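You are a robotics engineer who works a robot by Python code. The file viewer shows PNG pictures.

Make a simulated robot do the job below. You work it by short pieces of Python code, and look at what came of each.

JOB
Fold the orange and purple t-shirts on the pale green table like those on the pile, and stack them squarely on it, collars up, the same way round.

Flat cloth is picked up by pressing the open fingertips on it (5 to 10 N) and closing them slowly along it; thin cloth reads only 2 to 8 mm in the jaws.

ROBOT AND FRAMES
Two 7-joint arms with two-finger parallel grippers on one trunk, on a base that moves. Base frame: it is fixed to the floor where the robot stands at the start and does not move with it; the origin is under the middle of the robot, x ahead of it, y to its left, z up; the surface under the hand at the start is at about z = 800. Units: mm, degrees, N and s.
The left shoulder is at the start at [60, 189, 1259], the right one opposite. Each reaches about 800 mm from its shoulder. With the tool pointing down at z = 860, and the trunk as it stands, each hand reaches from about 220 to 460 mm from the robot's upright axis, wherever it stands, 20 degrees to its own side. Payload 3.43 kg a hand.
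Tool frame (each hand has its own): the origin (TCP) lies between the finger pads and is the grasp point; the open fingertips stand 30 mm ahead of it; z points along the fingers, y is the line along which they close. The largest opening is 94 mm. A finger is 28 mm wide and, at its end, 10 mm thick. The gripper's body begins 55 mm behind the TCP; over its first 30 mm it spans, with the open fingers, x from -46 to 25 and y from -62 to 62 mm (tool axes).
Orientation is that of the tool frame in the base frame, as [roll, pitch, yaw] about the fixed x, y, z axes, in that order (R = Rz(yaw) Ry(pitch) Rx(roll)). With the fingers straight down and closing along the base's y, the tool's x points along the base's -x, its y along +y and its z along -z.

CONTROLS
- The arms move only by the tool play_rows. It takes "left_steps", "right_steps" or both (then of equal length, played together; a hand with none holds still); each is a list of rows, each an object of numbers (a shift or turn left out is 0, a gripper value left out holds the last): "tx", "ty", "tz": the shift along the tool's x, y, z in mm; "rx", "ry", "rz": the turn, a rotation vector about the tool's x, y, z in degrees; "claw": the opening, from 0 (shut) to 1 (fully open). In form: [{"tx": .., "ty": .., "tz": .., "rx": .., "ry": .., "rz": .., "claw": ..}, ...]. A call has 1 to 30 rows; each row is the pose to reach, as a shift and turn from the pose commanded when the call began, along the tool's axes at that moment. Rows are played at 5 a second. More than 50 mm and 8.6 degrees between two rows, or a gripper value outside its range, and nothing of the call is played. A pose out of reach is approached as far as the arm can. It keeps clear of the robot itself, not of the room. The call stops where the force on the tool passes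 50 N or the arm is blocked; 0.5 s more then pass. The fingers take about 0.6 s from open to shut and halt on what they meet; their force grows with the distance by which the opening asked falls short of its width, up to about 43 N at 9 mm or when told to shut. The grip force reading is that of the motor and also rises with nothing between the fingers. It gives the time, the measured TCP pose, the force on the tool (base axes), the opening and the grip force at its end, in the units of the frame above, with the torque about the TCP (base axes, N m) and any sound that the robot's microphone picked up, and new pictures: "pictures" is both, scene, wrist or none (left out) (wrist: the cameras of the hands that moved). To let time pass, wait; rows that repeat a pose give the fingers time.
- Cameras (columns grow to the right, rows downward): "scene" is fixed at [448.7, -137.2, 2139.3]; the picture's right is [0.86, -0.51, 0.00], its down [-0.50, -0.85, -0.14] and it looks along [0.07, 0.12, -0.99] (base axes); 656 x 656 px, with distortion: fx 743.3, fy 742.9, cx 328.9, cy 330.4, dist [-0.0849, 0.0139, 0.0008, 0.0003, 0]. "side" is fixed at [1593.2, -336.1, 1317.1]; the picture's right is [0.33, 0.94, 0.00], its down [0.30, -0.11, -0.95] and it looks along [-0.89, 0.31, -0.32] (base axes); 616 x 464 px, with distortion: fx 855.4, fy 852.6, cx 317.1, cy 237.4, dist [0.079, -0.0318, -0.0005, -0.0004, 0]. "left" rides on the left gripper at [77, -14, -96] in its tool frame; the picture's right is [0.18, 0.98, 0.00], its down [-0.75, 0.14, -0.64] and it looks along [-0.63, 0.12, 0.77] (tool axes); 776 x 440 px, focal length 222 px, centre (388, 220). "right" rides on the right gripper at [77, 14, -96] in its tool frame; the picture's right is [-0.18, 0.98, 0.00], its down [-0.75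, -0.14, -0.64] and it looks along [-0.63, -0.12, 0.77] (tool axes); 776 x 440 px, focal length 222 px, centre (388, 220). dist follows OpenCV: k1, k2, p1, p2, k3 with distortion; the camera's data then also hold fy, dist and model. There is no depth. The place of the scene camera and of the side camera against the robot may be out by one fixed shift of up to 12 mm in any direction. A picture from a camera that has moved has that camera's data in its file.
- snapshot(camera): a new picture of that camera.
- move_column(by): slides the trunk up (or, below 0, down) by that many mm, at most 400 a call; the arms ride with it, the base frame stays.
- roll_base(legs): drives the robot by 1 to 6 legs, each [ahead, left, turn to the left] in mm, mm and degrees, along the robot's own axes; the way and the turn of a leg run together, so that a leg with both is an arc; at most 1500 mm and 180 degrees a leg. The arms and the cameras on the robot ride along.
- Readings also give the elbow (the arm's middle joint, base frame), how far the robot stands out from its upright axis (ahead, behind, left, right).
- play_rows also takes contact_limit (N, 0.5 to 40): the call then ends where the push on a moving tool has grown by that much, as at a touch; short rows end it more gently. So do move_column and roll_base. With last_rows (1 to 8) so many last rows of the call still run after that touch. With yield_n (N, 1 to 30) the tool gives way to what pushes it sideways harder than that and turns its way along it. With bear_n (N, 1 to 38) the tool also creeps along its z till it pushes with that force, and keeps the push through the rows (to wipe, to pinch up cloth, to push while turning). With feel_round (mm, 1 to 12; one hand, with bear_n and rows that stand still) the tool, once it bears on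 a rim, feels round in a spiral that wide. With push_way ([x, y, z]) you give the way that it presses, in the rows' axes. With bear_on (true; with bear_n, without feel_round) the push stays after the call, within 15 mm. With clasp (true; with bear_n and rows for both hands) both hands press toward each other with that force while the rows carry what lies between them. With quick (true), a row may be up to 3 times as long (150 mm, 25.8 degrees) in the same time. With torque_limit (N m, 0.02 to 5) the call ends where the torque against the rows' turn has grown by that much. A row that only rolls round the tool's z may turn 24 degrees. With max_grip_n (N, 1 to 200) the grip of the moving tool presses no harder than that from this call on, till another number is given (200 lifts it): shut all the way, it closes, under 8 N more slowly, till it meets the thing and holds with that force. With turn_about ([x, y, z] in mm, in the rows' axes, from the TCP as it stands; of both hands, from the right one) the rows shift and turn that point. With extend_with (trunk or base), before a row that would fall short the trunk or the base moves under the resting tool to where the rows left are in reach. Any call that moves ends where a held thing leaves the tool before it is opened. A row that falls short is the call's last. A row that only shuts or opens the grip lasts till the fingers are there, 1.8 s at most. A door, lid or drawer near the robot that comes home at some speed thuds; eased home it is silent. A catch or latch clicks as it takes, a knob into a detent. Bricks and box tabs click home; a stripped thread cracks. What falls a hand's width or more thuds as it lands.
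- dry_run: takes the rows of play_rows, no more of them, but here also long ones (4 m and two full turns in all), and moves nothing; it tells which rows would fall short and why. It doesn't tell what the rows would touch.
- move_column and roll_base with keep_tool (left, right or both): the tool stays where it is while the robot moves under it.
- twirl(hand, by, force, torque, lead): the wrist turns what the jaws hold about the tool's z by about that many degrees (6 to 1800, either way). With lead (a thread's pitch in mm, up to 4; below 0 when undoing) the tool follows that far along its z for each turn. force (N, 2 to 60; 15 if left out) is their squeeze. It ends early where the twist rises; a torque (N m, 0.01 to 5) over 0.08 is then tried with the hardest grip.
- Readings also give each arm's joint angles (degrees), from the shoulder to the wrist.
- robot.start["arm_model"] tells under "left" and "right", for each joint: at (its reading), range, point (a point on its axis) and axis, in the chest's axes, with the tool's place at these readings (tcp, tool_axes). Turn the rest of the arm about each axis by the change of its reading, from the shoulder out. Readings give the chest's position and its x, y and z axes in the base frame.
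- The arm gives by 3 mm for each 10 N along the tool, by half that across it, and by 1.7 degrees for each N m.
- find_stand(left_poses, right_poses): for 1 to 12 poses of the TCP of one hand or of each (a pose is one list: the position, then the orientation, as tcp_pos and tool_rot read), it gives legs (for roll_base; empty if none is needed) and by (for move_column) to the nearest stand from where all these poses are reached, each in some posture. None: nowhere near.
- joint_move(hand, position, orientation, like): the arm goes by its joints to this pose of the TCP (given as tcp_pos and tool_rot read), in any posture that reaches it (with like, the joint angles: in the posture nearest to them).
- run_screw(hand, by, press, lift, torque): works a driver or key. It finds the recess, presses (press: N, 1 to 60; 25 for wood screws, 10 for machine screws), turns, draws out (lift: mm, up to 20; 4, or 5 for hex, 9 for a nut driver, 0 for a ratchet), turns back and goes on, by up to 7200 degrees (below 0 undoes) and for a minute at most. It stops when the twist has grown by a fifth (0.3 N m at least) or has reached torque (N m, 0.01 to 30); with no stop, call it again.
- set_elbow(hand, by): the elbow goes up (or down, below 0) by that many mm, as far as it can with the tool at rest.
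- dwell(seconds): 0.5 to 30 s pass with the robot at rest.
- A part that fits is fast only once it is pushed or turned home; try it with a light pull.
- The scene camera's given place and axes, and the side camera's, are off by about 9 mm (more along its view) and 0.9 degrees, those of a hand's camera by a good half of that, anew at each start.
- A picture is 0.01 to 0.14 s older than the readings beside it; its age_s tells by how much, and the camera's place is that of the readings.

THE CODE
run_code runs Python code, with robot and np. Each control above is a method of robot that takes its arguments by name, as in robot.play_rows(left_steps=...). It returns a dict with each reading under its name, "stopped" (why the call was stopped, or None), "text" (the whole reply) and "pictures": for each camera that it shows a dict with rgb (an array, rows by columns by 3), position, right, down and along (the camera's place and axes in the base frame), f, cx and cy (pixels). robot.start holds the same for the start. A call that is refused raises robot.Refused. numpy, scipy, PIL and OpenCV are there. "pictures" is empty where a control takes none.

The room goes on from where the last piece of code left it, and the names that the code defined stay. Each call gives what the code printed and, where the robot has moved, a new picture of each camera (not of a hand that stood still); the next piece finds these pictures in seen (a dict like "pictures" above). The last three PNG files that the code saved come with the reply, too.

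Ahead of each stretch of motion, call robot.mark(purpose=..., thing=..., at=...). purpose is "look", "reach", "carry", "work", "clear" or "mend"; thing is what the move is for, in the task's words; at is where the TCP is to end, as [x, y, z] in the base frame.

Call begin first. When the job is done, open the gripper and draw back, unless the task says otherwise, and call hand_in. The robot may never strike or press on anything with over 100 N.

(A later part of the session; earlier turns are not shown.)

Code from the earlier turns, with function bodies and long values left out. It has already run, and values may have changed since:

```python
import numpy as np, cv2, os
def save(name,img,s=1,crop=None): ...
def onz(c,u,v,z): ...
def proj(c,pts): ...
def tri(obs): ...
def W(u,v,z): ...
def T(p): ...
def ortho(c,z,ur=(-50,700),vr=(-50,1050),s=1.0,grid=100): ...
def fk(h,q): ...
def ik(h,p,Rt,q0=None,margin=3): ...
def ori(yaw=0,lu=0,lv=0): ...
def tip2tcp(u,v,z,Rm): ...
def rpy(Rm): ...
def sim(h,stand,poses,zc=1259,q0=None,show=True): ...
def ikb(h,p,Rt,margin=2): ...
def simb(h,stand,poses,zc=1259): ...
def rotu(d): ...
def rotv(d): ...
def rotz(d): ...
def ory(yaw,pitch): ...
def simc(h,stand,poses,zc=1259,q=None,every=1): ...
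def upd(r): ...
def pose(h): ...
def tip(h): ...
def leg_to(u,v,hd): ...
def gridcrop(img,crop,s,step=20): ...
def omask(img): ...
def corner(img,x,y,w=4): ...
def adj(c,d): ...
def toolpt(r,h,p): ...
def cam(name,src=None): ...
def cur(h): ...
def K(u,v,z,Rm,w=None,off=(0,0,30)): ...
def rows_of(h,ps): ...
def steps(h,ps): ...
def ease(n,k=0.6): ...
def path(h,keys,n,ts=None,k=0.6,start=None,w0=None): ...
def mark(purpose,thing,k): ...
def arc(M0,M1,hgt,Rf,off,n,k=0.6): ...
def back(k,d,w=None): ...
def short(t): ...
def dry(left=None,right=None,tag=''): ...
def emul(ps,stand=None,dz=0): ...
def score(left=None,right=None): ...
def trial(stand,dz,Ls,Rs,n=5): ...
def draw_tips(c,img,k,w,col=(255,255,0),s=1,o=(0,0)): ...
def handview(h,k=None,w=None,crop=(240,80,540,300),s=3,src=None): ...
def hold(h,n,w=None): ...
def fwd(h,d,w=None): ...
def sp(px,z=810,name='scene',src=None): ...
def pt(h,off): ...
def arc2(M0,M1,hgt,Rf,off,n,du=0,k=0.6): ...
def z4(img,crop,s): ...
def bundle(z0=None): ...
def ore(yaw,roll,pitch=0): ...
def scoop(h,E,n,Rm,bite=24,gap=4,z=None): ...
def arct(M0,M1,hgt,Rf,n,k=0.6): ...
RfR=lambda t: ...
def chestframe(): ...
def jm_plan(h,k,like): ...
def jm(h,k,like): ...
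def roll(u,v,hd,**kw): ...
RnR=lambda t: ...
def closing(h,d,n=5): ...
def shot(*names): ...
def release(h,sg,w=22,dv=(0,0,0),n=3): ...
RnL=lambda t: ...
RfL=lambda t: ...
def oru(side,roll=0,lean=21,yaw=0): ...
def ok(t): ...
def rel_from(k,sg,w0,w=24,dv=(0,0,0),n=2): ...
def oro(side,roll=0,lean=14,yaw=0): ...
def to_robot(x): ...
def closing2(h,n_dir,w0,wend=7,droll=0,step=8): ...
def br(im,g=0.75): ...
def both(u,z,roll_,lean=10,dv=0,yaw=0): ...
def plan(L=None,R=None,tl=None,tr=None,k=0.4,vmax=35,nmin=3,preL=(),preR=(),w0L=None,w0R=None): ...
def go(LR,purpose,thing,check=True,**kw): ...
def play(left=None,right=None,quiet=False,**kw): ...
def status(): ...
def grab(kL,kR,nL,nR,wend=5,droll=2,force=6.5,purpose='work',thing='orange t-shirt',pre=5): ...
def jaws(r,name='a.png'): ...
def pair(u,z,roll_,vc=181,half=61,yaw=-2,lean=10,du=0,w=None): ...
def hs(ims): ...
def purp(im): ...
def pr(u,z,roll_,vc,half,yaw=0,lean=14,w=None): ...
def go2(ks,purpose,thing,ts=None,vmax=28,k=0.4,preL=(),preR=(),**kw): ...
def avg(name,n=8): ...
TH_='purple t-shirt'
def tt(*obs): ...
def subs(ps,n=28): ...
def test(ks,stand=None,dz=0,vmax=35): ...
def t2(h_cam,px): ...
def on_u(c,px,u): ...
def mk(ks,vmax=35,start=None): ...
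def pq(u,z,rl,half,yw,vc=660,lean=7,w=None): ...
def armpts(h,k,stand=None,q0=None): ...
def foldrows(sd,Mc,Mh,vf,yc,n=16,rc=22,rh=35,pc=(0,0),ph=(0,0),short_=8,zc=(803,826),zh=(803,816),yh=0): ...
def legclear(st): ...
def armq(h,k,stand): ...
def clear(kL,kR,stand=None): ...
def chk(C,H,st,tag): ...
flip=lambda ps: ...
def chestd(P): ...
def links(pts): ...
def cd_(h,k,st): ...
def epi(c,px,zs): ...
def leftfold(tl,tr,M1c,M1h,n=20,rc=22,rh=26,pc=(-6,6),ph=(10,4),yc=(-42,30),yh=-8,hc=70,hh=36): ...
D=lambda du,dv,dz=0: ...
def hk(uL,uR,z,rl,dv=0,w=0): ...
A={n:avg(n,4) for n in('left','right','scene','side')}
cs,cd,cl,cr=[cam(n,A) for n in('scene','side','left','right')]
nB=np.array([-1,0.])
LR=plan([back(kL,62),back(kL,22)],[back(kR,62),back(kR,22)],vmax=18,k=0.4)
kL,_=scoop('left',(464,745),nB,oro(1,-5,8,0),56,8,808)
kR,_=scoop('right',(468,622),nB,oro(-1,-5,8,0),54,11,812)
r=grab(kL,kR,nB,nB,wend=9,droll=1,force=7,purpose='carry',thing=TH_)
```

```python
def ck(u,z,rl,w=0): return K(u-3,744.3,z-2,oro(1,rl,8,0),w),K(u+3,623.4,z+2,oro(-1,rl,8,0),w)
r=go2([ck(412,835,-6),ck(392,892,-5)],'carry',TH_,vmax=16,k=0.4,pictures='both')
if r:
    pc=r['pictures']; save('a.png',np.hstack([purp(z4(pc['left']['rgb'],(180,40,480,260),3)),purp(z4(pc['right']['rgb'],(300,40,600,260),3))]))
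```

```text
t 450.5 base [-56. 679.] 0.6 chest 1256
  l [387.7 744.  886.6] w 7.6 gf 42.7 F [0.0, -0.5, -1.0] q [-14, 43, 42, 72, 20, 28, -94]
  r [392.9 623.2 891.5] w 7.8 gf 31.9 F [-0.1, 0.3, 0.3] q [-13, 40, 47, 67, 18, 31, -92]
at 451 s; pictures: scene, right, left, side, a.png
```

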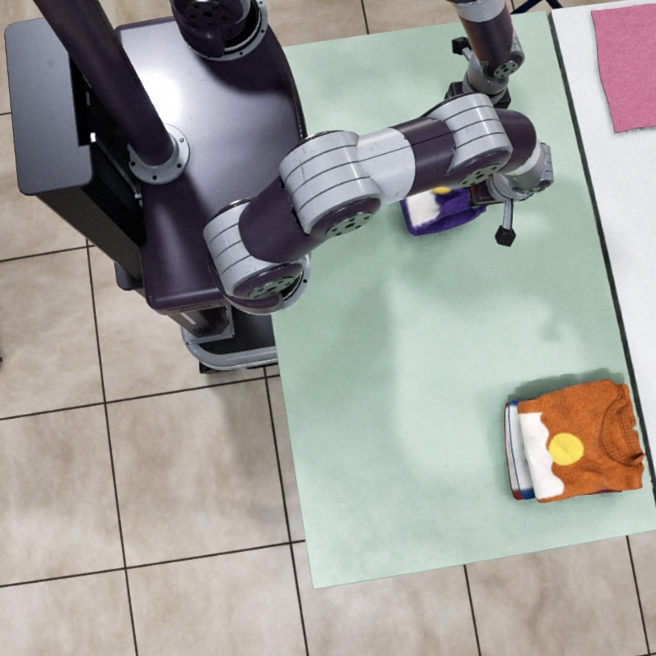

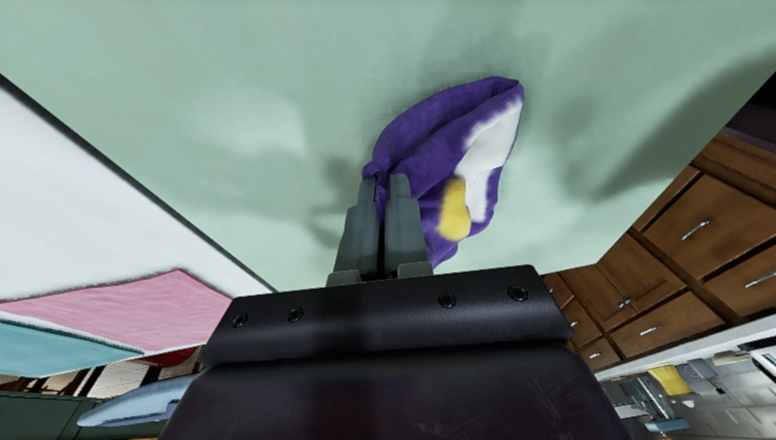

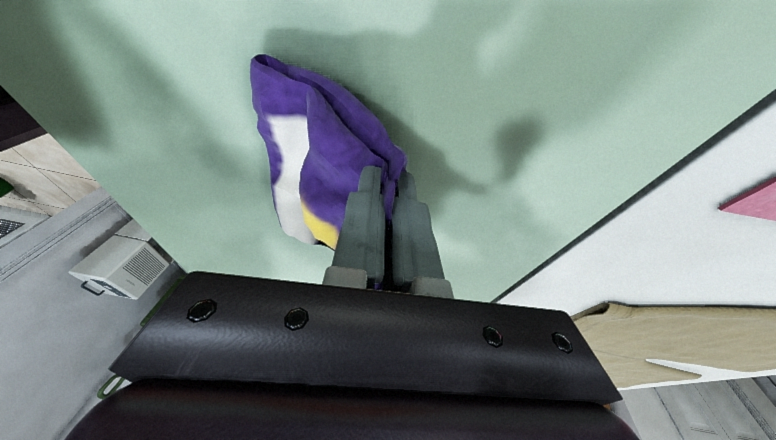

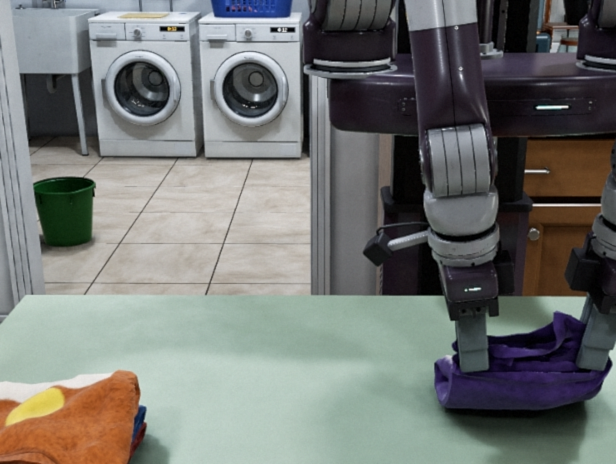

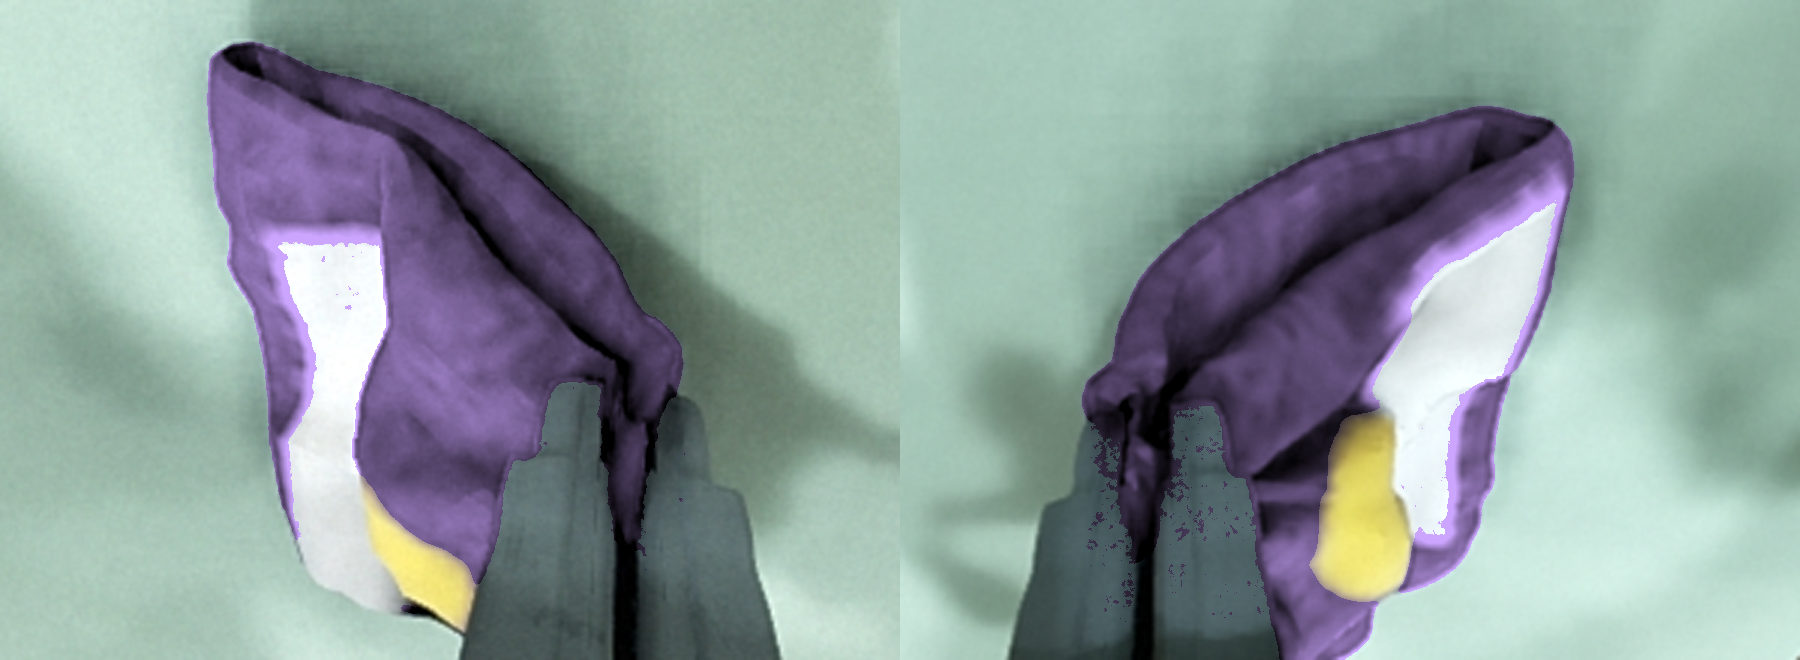

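```python
ks=[ck(345,975,0),ck(325,1075,8)]
LR=plan([k[0] for k in ks],[k[1] for k in ks],vmax=24,k=0.5)
print([(cd_('left',a,None),clear(a,b)[0]) for a,b in list(zip(*LR))[::2]])
st=(58,335,-5)
def pk(u,z,rl,vc=181,yaw=-2,w=0,du=3):
    s=np.sin(np.radians(yaw))*60.5
    return K(u-s-du,vc+60.5,z-2,oro(1,rl,8,yaw),w),K(u+s+du,vc-60.5,z+2,oro(-1,rl,8,yaw),w)
dn=[pk(412,1065,8),pk(418,1025,5),pk(465,990,0),pk(512,938,-6),pk(542,878,-12)]
L,R=[path(h,[k[i] for k in dn],16,start=pk(436,1075,8,305,-5)[i]) for i,h in enumerate(('left','right'))]
print(score(emul(L,st),emul(R,st)),[(cd_('left',a,st),cd_('right',b,st),clear(a,b,st)[0]) for a,b in list(zip(L,R))[::2]])
r=go(LR,'carry',TH_,pictures='both')
```

```text
[(258, 144), (261, 144), (251, 144), (239, 144), (227, 144), (225, 144)]
OK [(218, 228, 144), (207, 227, 145), (202, 231, 144), (203, 235, 144), (246, 280, 144), (265, 296, 144), (247, 283, 144), (234, 272, 144)]
t 453.4 base [-56. 679.] 0.6 chest 1257
  l [ 320.2  745.3 1070. ] w 7.6 gf 42.8 F [0.5, -0.5, -0.8] q [-19, -1, 42, 108, 14, 22, -85]
  r [ 327.2  623.8 1074.8] w 7.6 gf 31.7 F [-0.4, 0.1, 0.0] q [-18, -6, 48, 103, 11, 26, -81]
at 454 s; pictures: scene, right, left, side
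```

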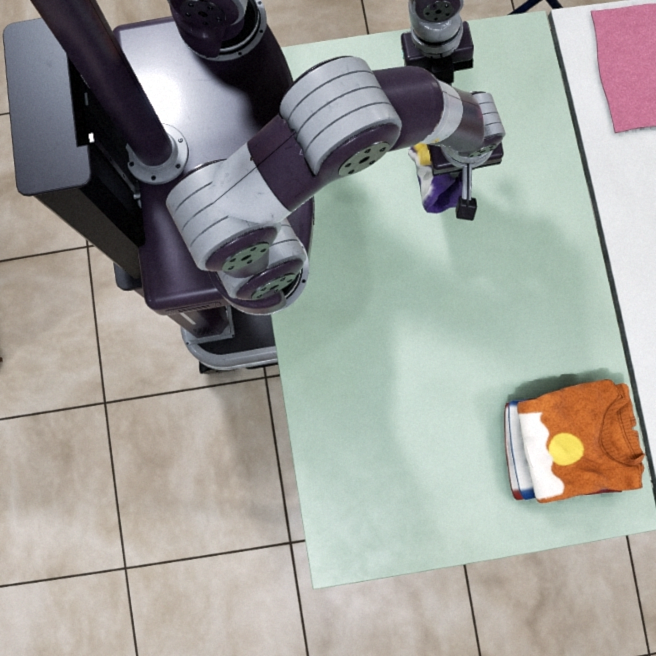

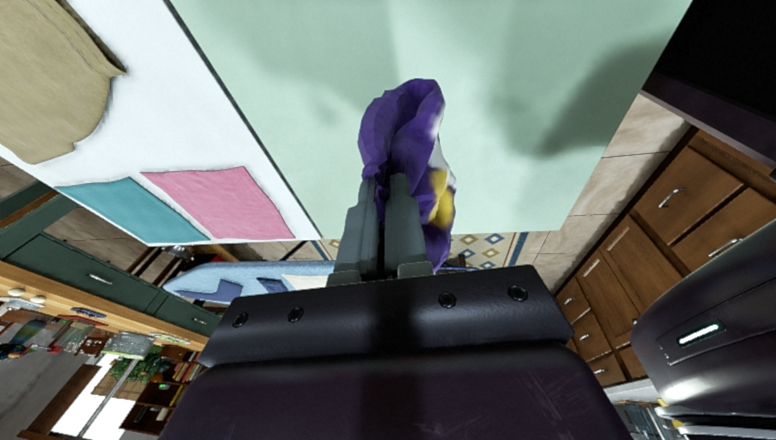

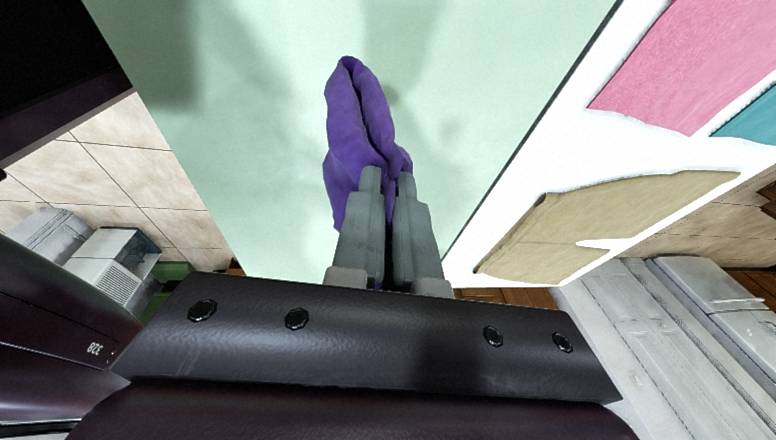

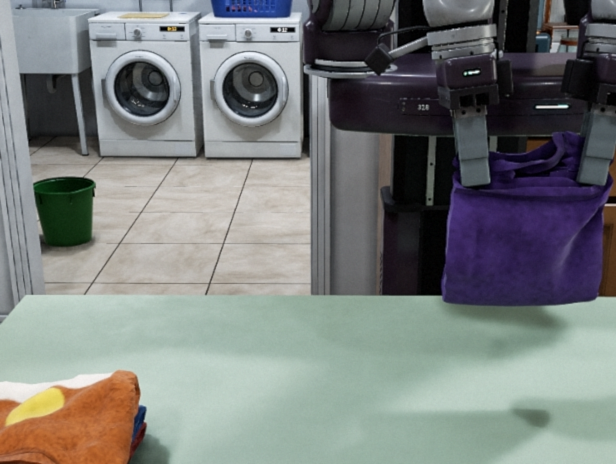

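```python
cd=cam('side'); print(on_u(cd,(444,301),318),on_u(cd,(520,305),318),on_u(cd,(598,299),315))
kk=pk(410,1062,8)
mark('carry',TH_,kk[1])
r=roll(58,335,-5); status()
if not r['stopped']:
    r=go2([kk],'carry',TH_,vmax=22,k=0.8,pictures='both')
```

```text
[318. 598. 931.] [318. 685. 926.] [315. 773. 932.]
t 457.4 base [ 65. 339.] -4.6 chest 1257
  l [ 440.2  364.4 1069.8] w 7.6 gf 43.1 F [0.6, -0.5, -0.6] q [-19, -2, 42, 108, 14, 22, -85]
  r [ 435.5  243.1 1074.3] w 7.6 gf 31.9 F [-0.5, 0.3, 0.3] q [-18, -6, 48, 103, 11, 26, -81]
t 460.4 base [ 65. 339.] -4.6 chest 1260
  l [ 408.5  242.3 1060.3] w 7.6 gf 43.4 F [0.0, -0.8, -0.5] q [-41, 6, 43, 97, 0, 23, -47]
  r [ 410.9  121.  1064. ] w 7.6 gf 31.1 F [-0.6, 0.0, 0.5] q [7, -8, 50, 109, 22, 25, -120]
at 461 s; pictures: scene, right, left, side
```

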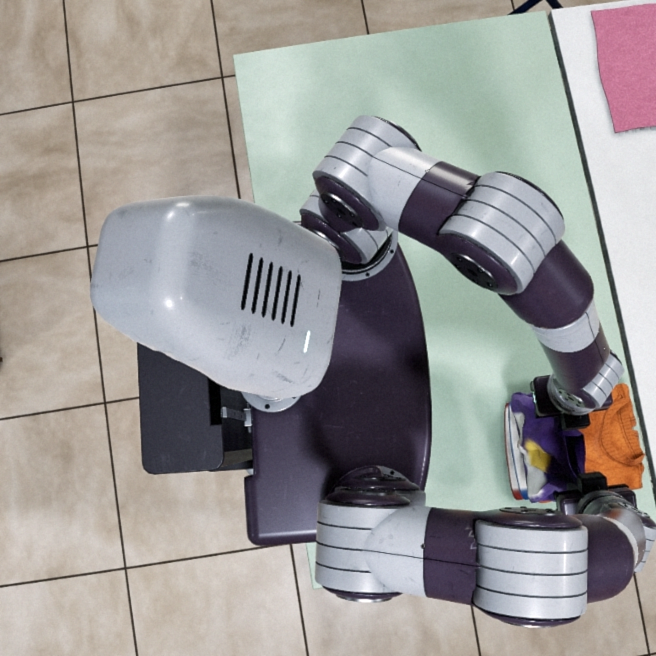

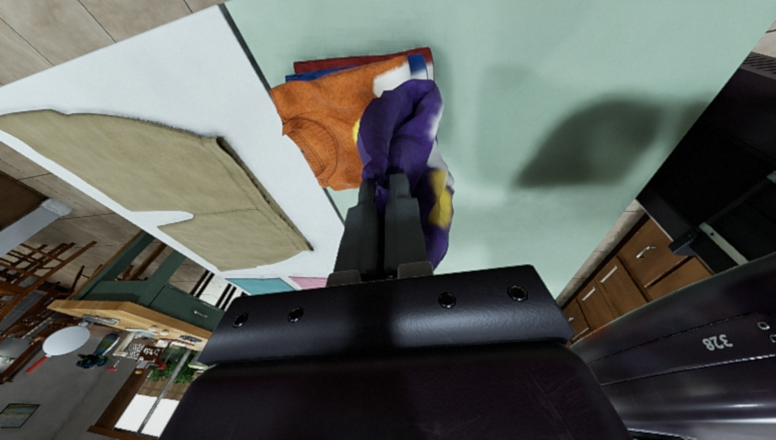

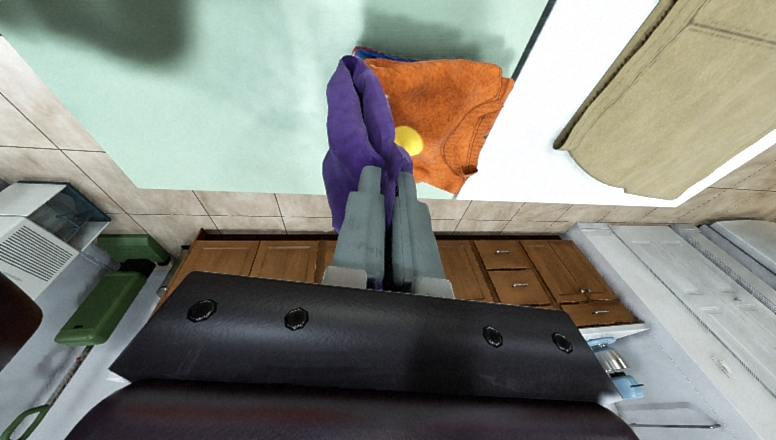

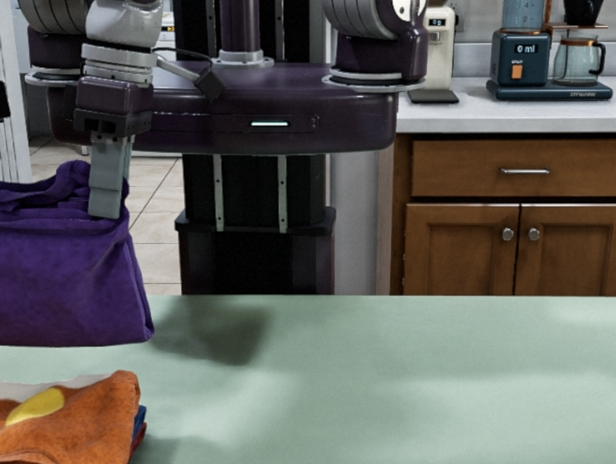

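```python
A={n:avg(n,4) for n in('left','right','scene','side')}
cs,cd,cl,cr=[cam(n,A) for n in('scene','side','left','right')]
print('purple L bottom',tt((cl,347,56),(cd,153,336)))
print('purple R bottom',[T(onz(cr,422,79,z)).round(0) for z in(920,930)], [T(onz(cs,535,500,z)).round(0) for z in(920,930)])
print('orange near-left',tt((cl,364,61),(cd,133,374)))
save('a.png',np.hstack([gridcrop(br(A['left']['rgb'],.85),(310,30,530,210),4,10),gridcrop(br(A['right']['rgb'],.85),(255,30,475,210),4,10)]))
save('b.png',np.hstack([ortho(c,850,(350,640),(50,320),2.2,20) for c in(cs,cl,cr)]))
save('c.png',np.hstack([gridcrop(br(A['scene']['rgb'],.85),(490,365,656,515),5,10),gridcrop(br(A['side']['rgb'],.85),(0,314,166,464),5,10)]))
```

```text
purple L bottom (array([385., 278., 918.]), [0.2, 0.2])
purple R bottom [array([388., 100., 920.]), array([388.,  97., 930.])] [array([384., 101., 920.]), array([382., 102., 930.])]
orange near-left (array([403., 263., 882.]), [4.9, 4.9])
at 461 s; pictures: a.png, b.png, c.png
```

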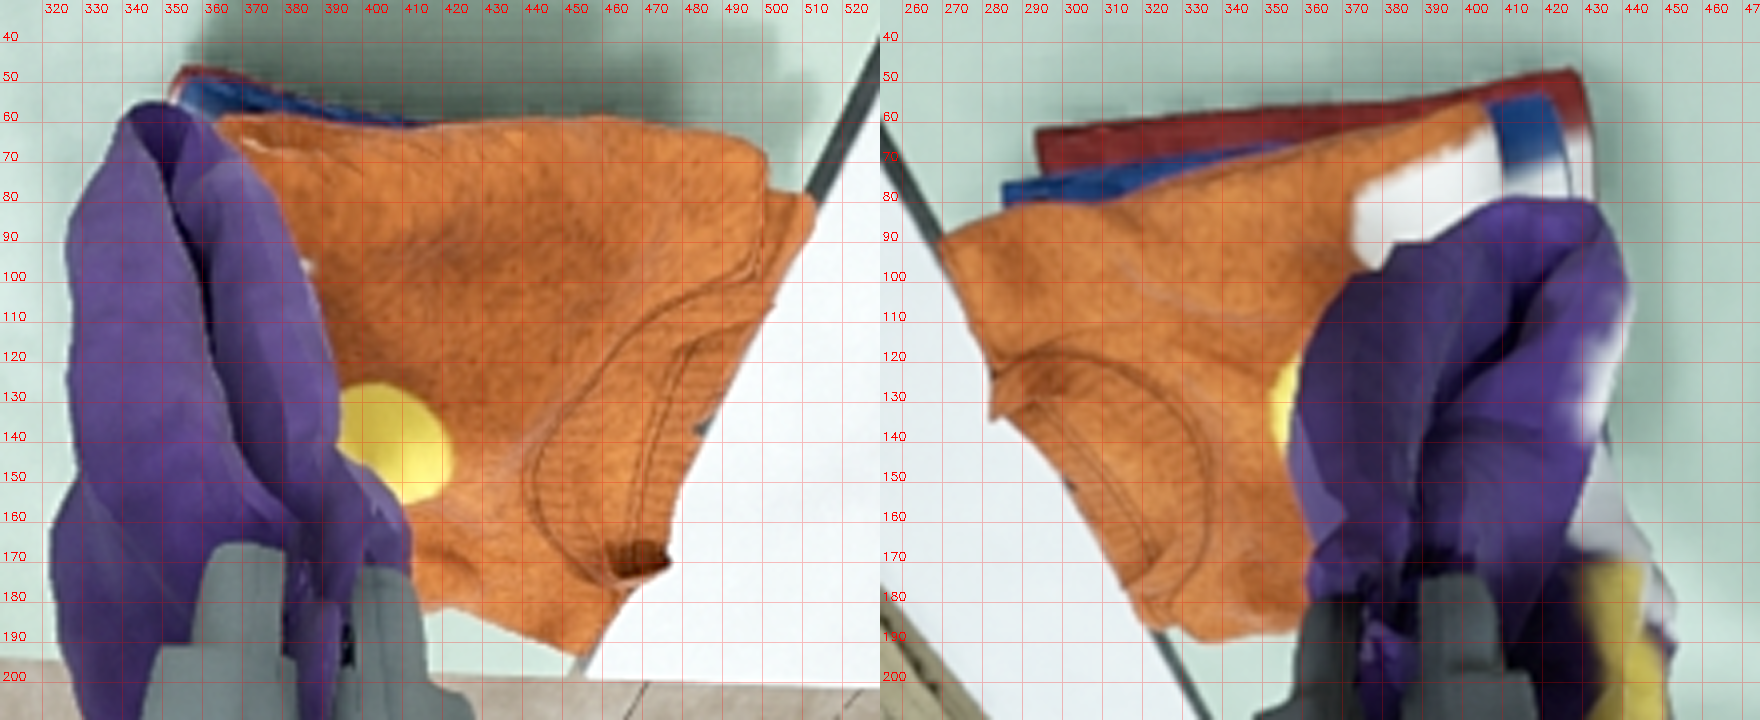

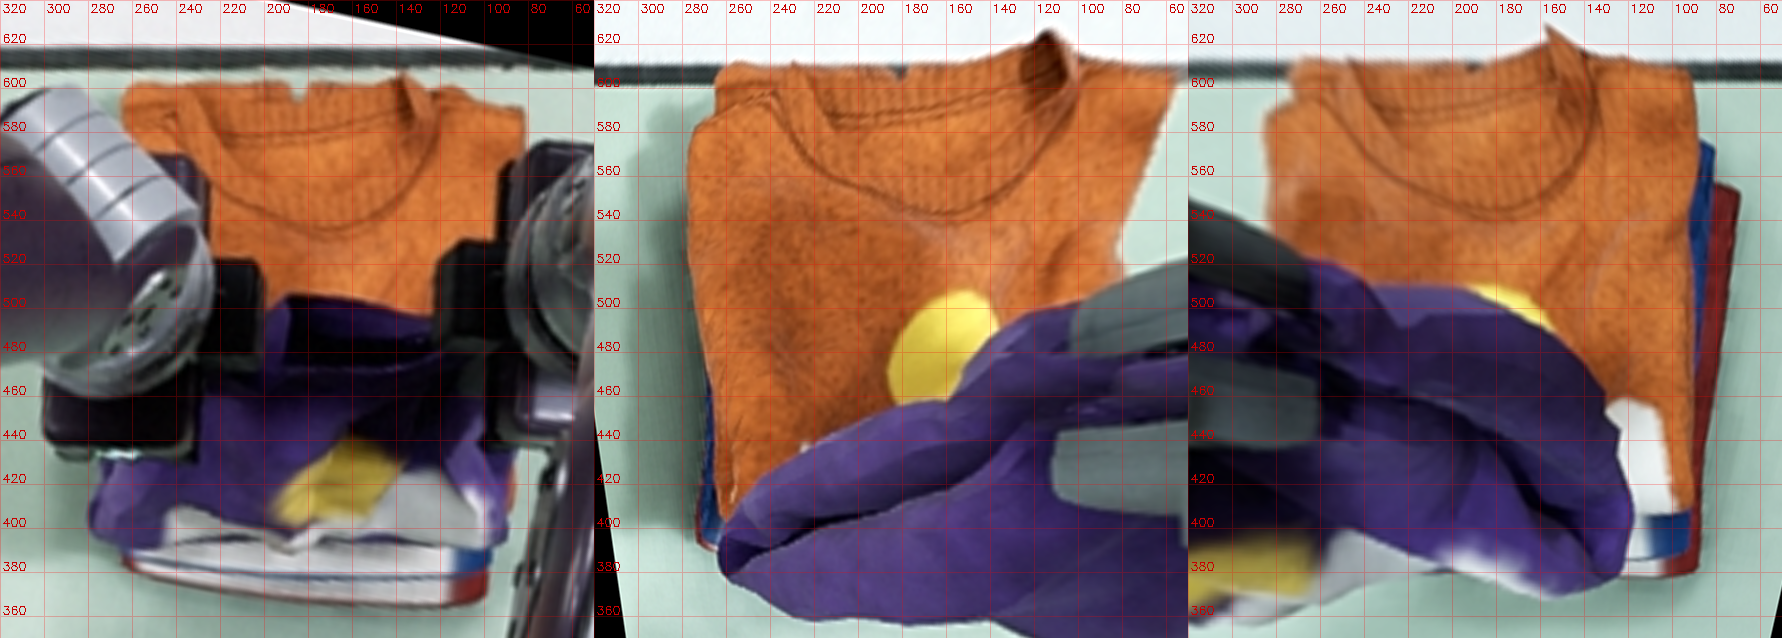

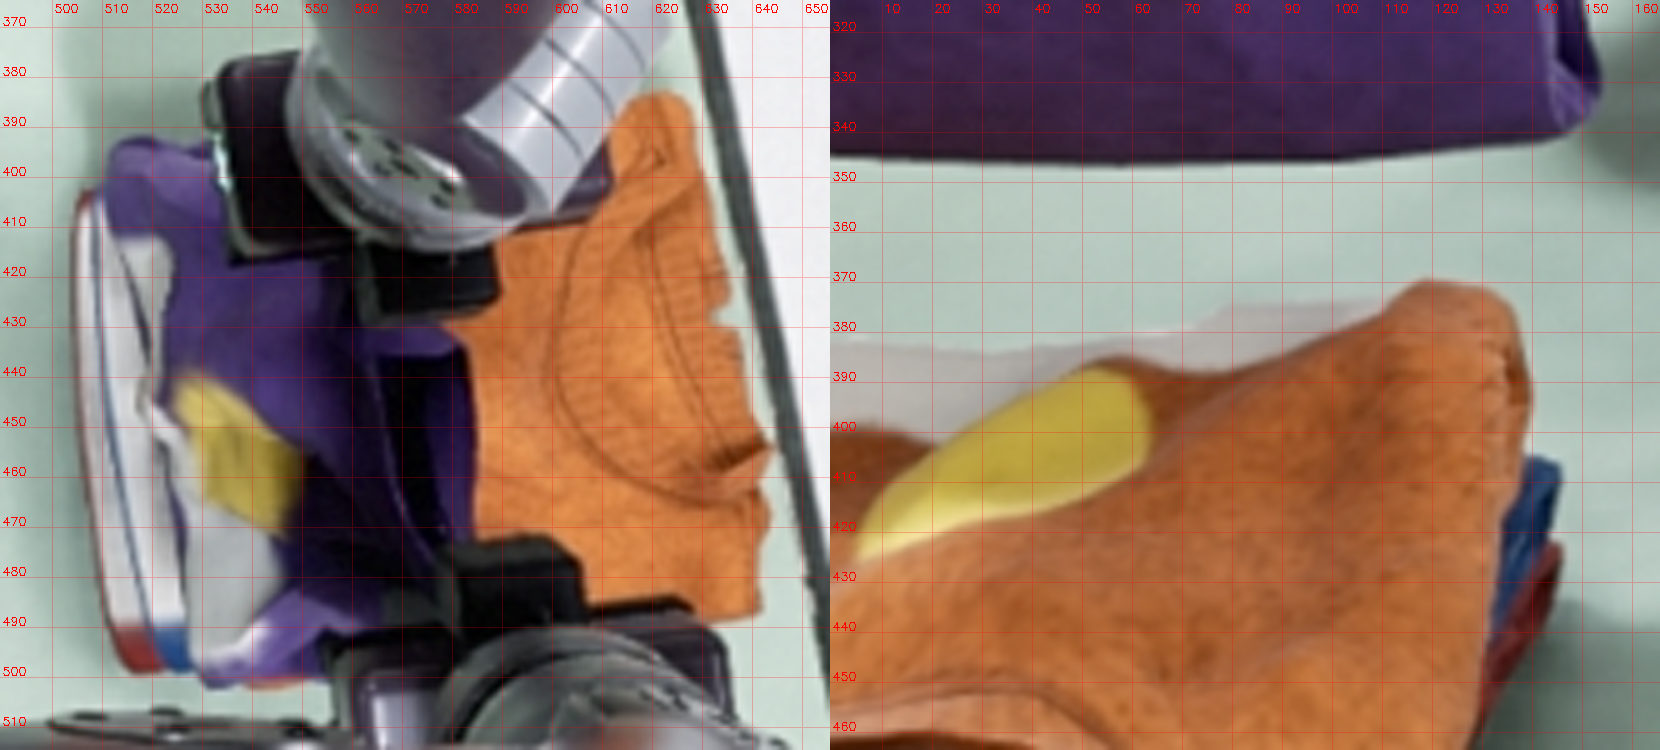

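```python
dn=[pk(427,1036,7,176.5),pk(436,1016,5,176.5),pk(478,988,0,177.5),pk(518,940,-7,179),pk(541,882,-14,180)]
r=go2(dn,'carry',TH_,vmax=17,k=0.6,pictures='both')
if r:
    pc=r['pictures']
    save('a.png',np.hstack([ortho(cam(h,pc),870,(350,640),(50,320),2.2,20) for h in('scene','left','right')]))
```

```text
t 466.0 base [ 65. 339.] -4.6 chest 1259
  l [540.5 241.3 880.7] w 7.6 gf 43.1 F [0.2, -0.4, -0.1] q [-24, 68, 23, 44, 16, 54, -73]
  r [541.7 120.3 884.1] w 7.6 gf 31.8 F [0.0, 0.1, 2.1] q [2, 60, 30, 53, 9, 52, -100]
at 467 s; pictures: scene, right, left, side, a.png
```

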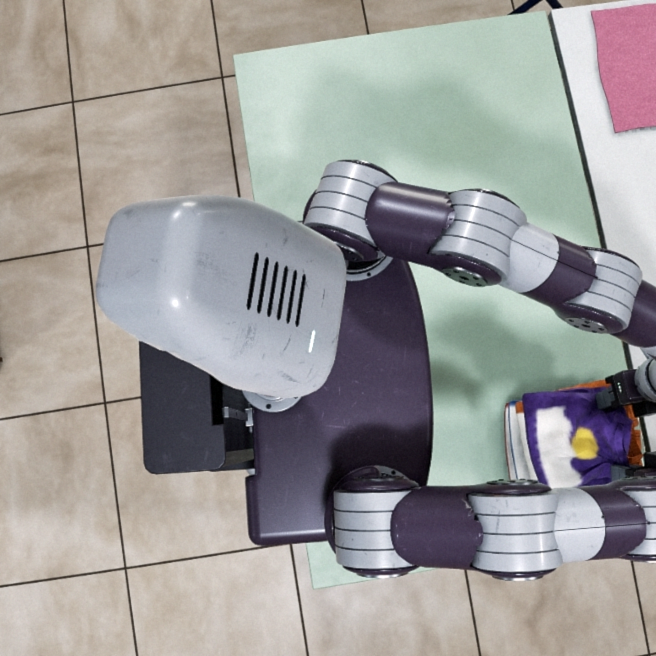

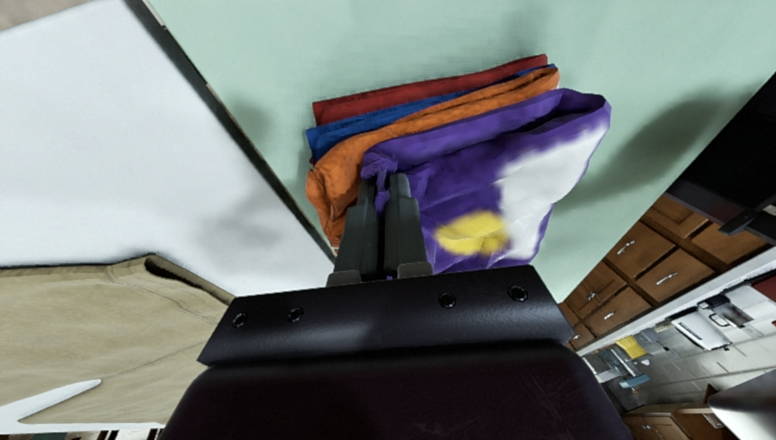

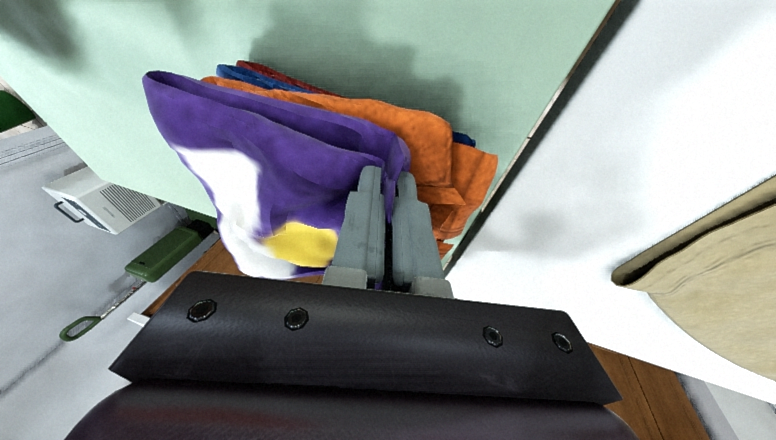

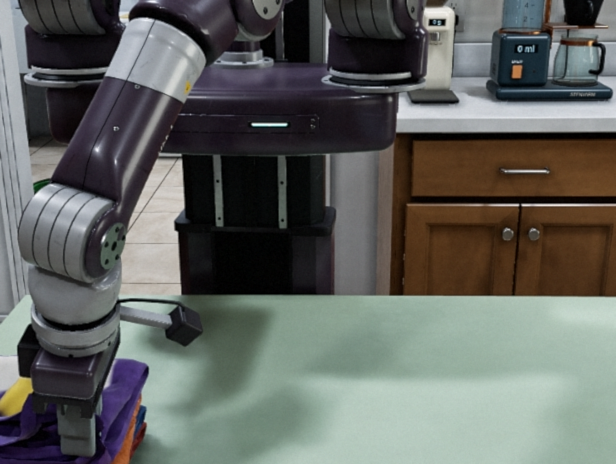

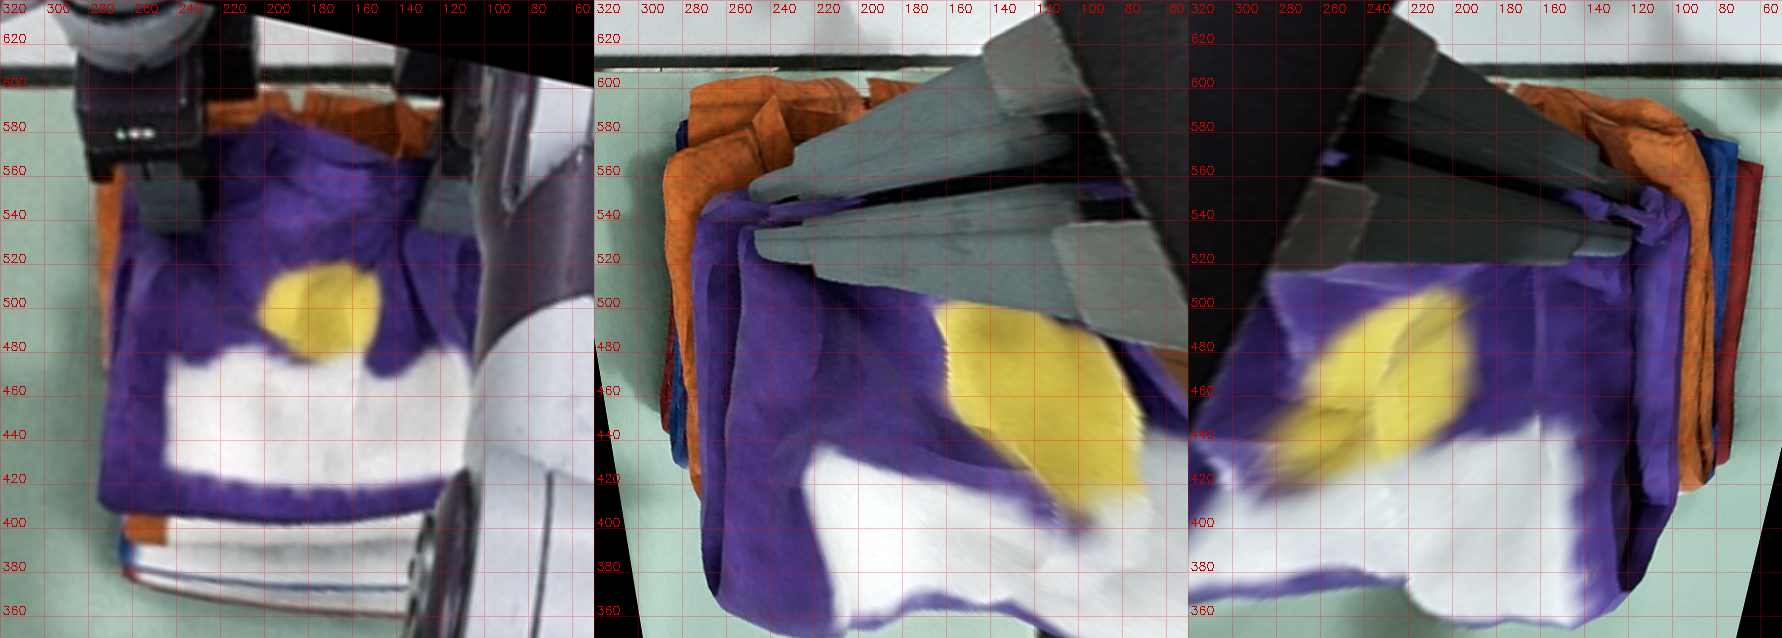

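```python
a=[pk(543,884,-13,180,w=0),pk(552,886,-11,180,w=26),pk(561,890,-9,180,w=37)]
b=[pk(584,899,-4,180,w=37),pk(606,914,1,180,w=40),pk(604,965,3,180,w=44)]
LR=plan([x[0] for x in b],[x[1] for x in b],preL=[x[0] for x in a],preR=[x[1] for x in a],vmax=16,k=0.4)
print(min(clear(p,q)[0] for p,q in zip(*LR)))
r=go(LR,'clear',TH_,pictures='both')
```

```text
144
t 471.0 base [ 65. 339.] -4.6 chest 1259
  l [602.8 241.2 963.4] w 43.5 gf 0.0 F [0.1, -0.3, -0.3] q [-24, 52, 27, 52, 9, 42, -70]
  r [604.4 121.  967.5] w 43.0 gf 0.1 F [-0.6, -0.1, 0.0] q [2, 44, 33, 60, 12, 41, -104]
at 471 s; pictures: scene, right, left, side
```

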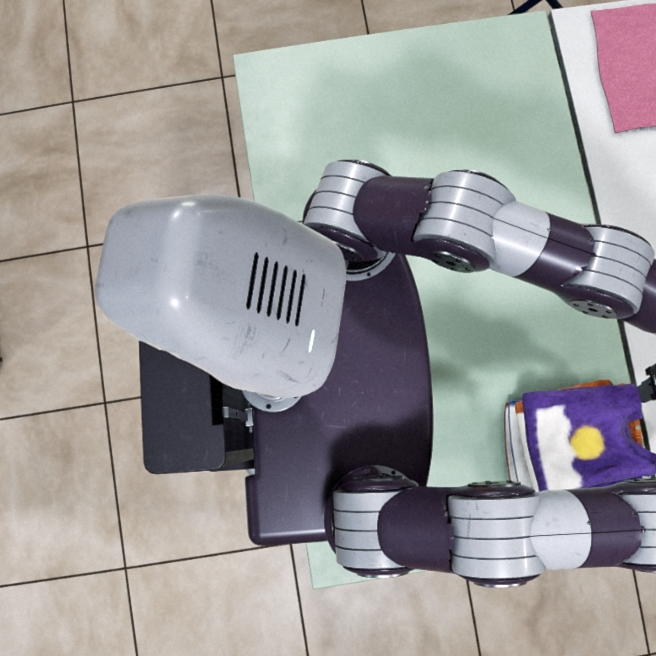

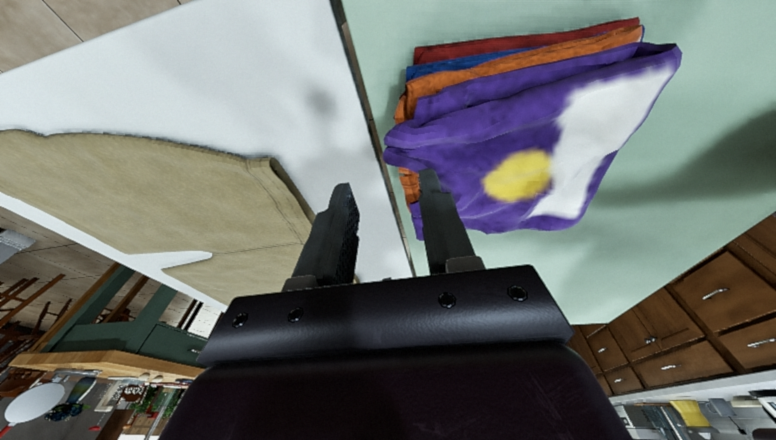

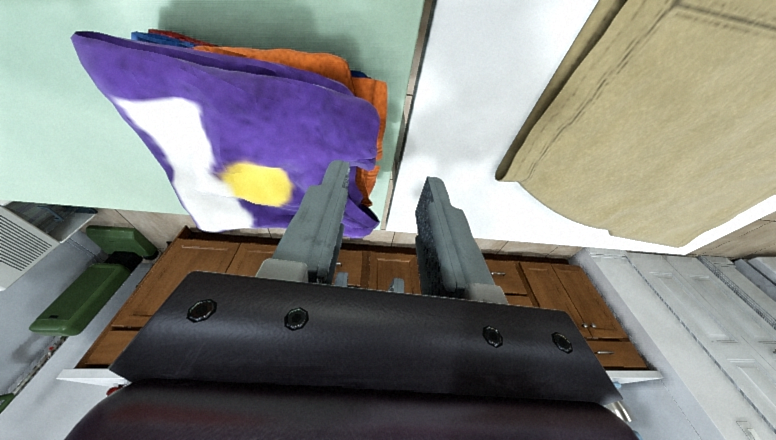

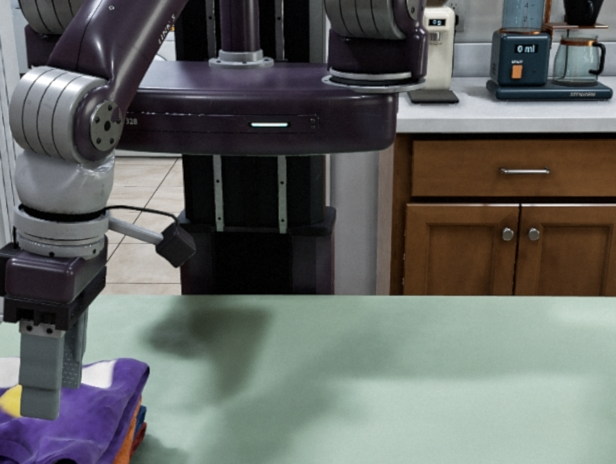

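```python
A={n:avg(n,4) for n in('left','right','scene','side')}
cs,cd,cl,cr=[cam(n,A) for n in('scene','side','left','right')]
save('a.png',np.hstack([gridcrop(br(A['left']['rgb'],.8),(60,10,410,250),2.8,20),gridcrop(br(A['right']['rgb'],.8),(365,10,700,250),2.8,20)]))
save('b.png',np.hstack([br(ortho(c,885,(350,640),(50,320),2.2,20),.8) for c in(cs,cl,cr)]))
save('c.png',np.hstack([gridcrop(br(A['scene']['rgb'],.8),(490,365,656,515),5,10),gridcrop(br(A['side']['rgb'],.8),(0,314,166,464),5,10)]))
```

```text
at 471 s; pictures: a.png, b.png, c.png
```

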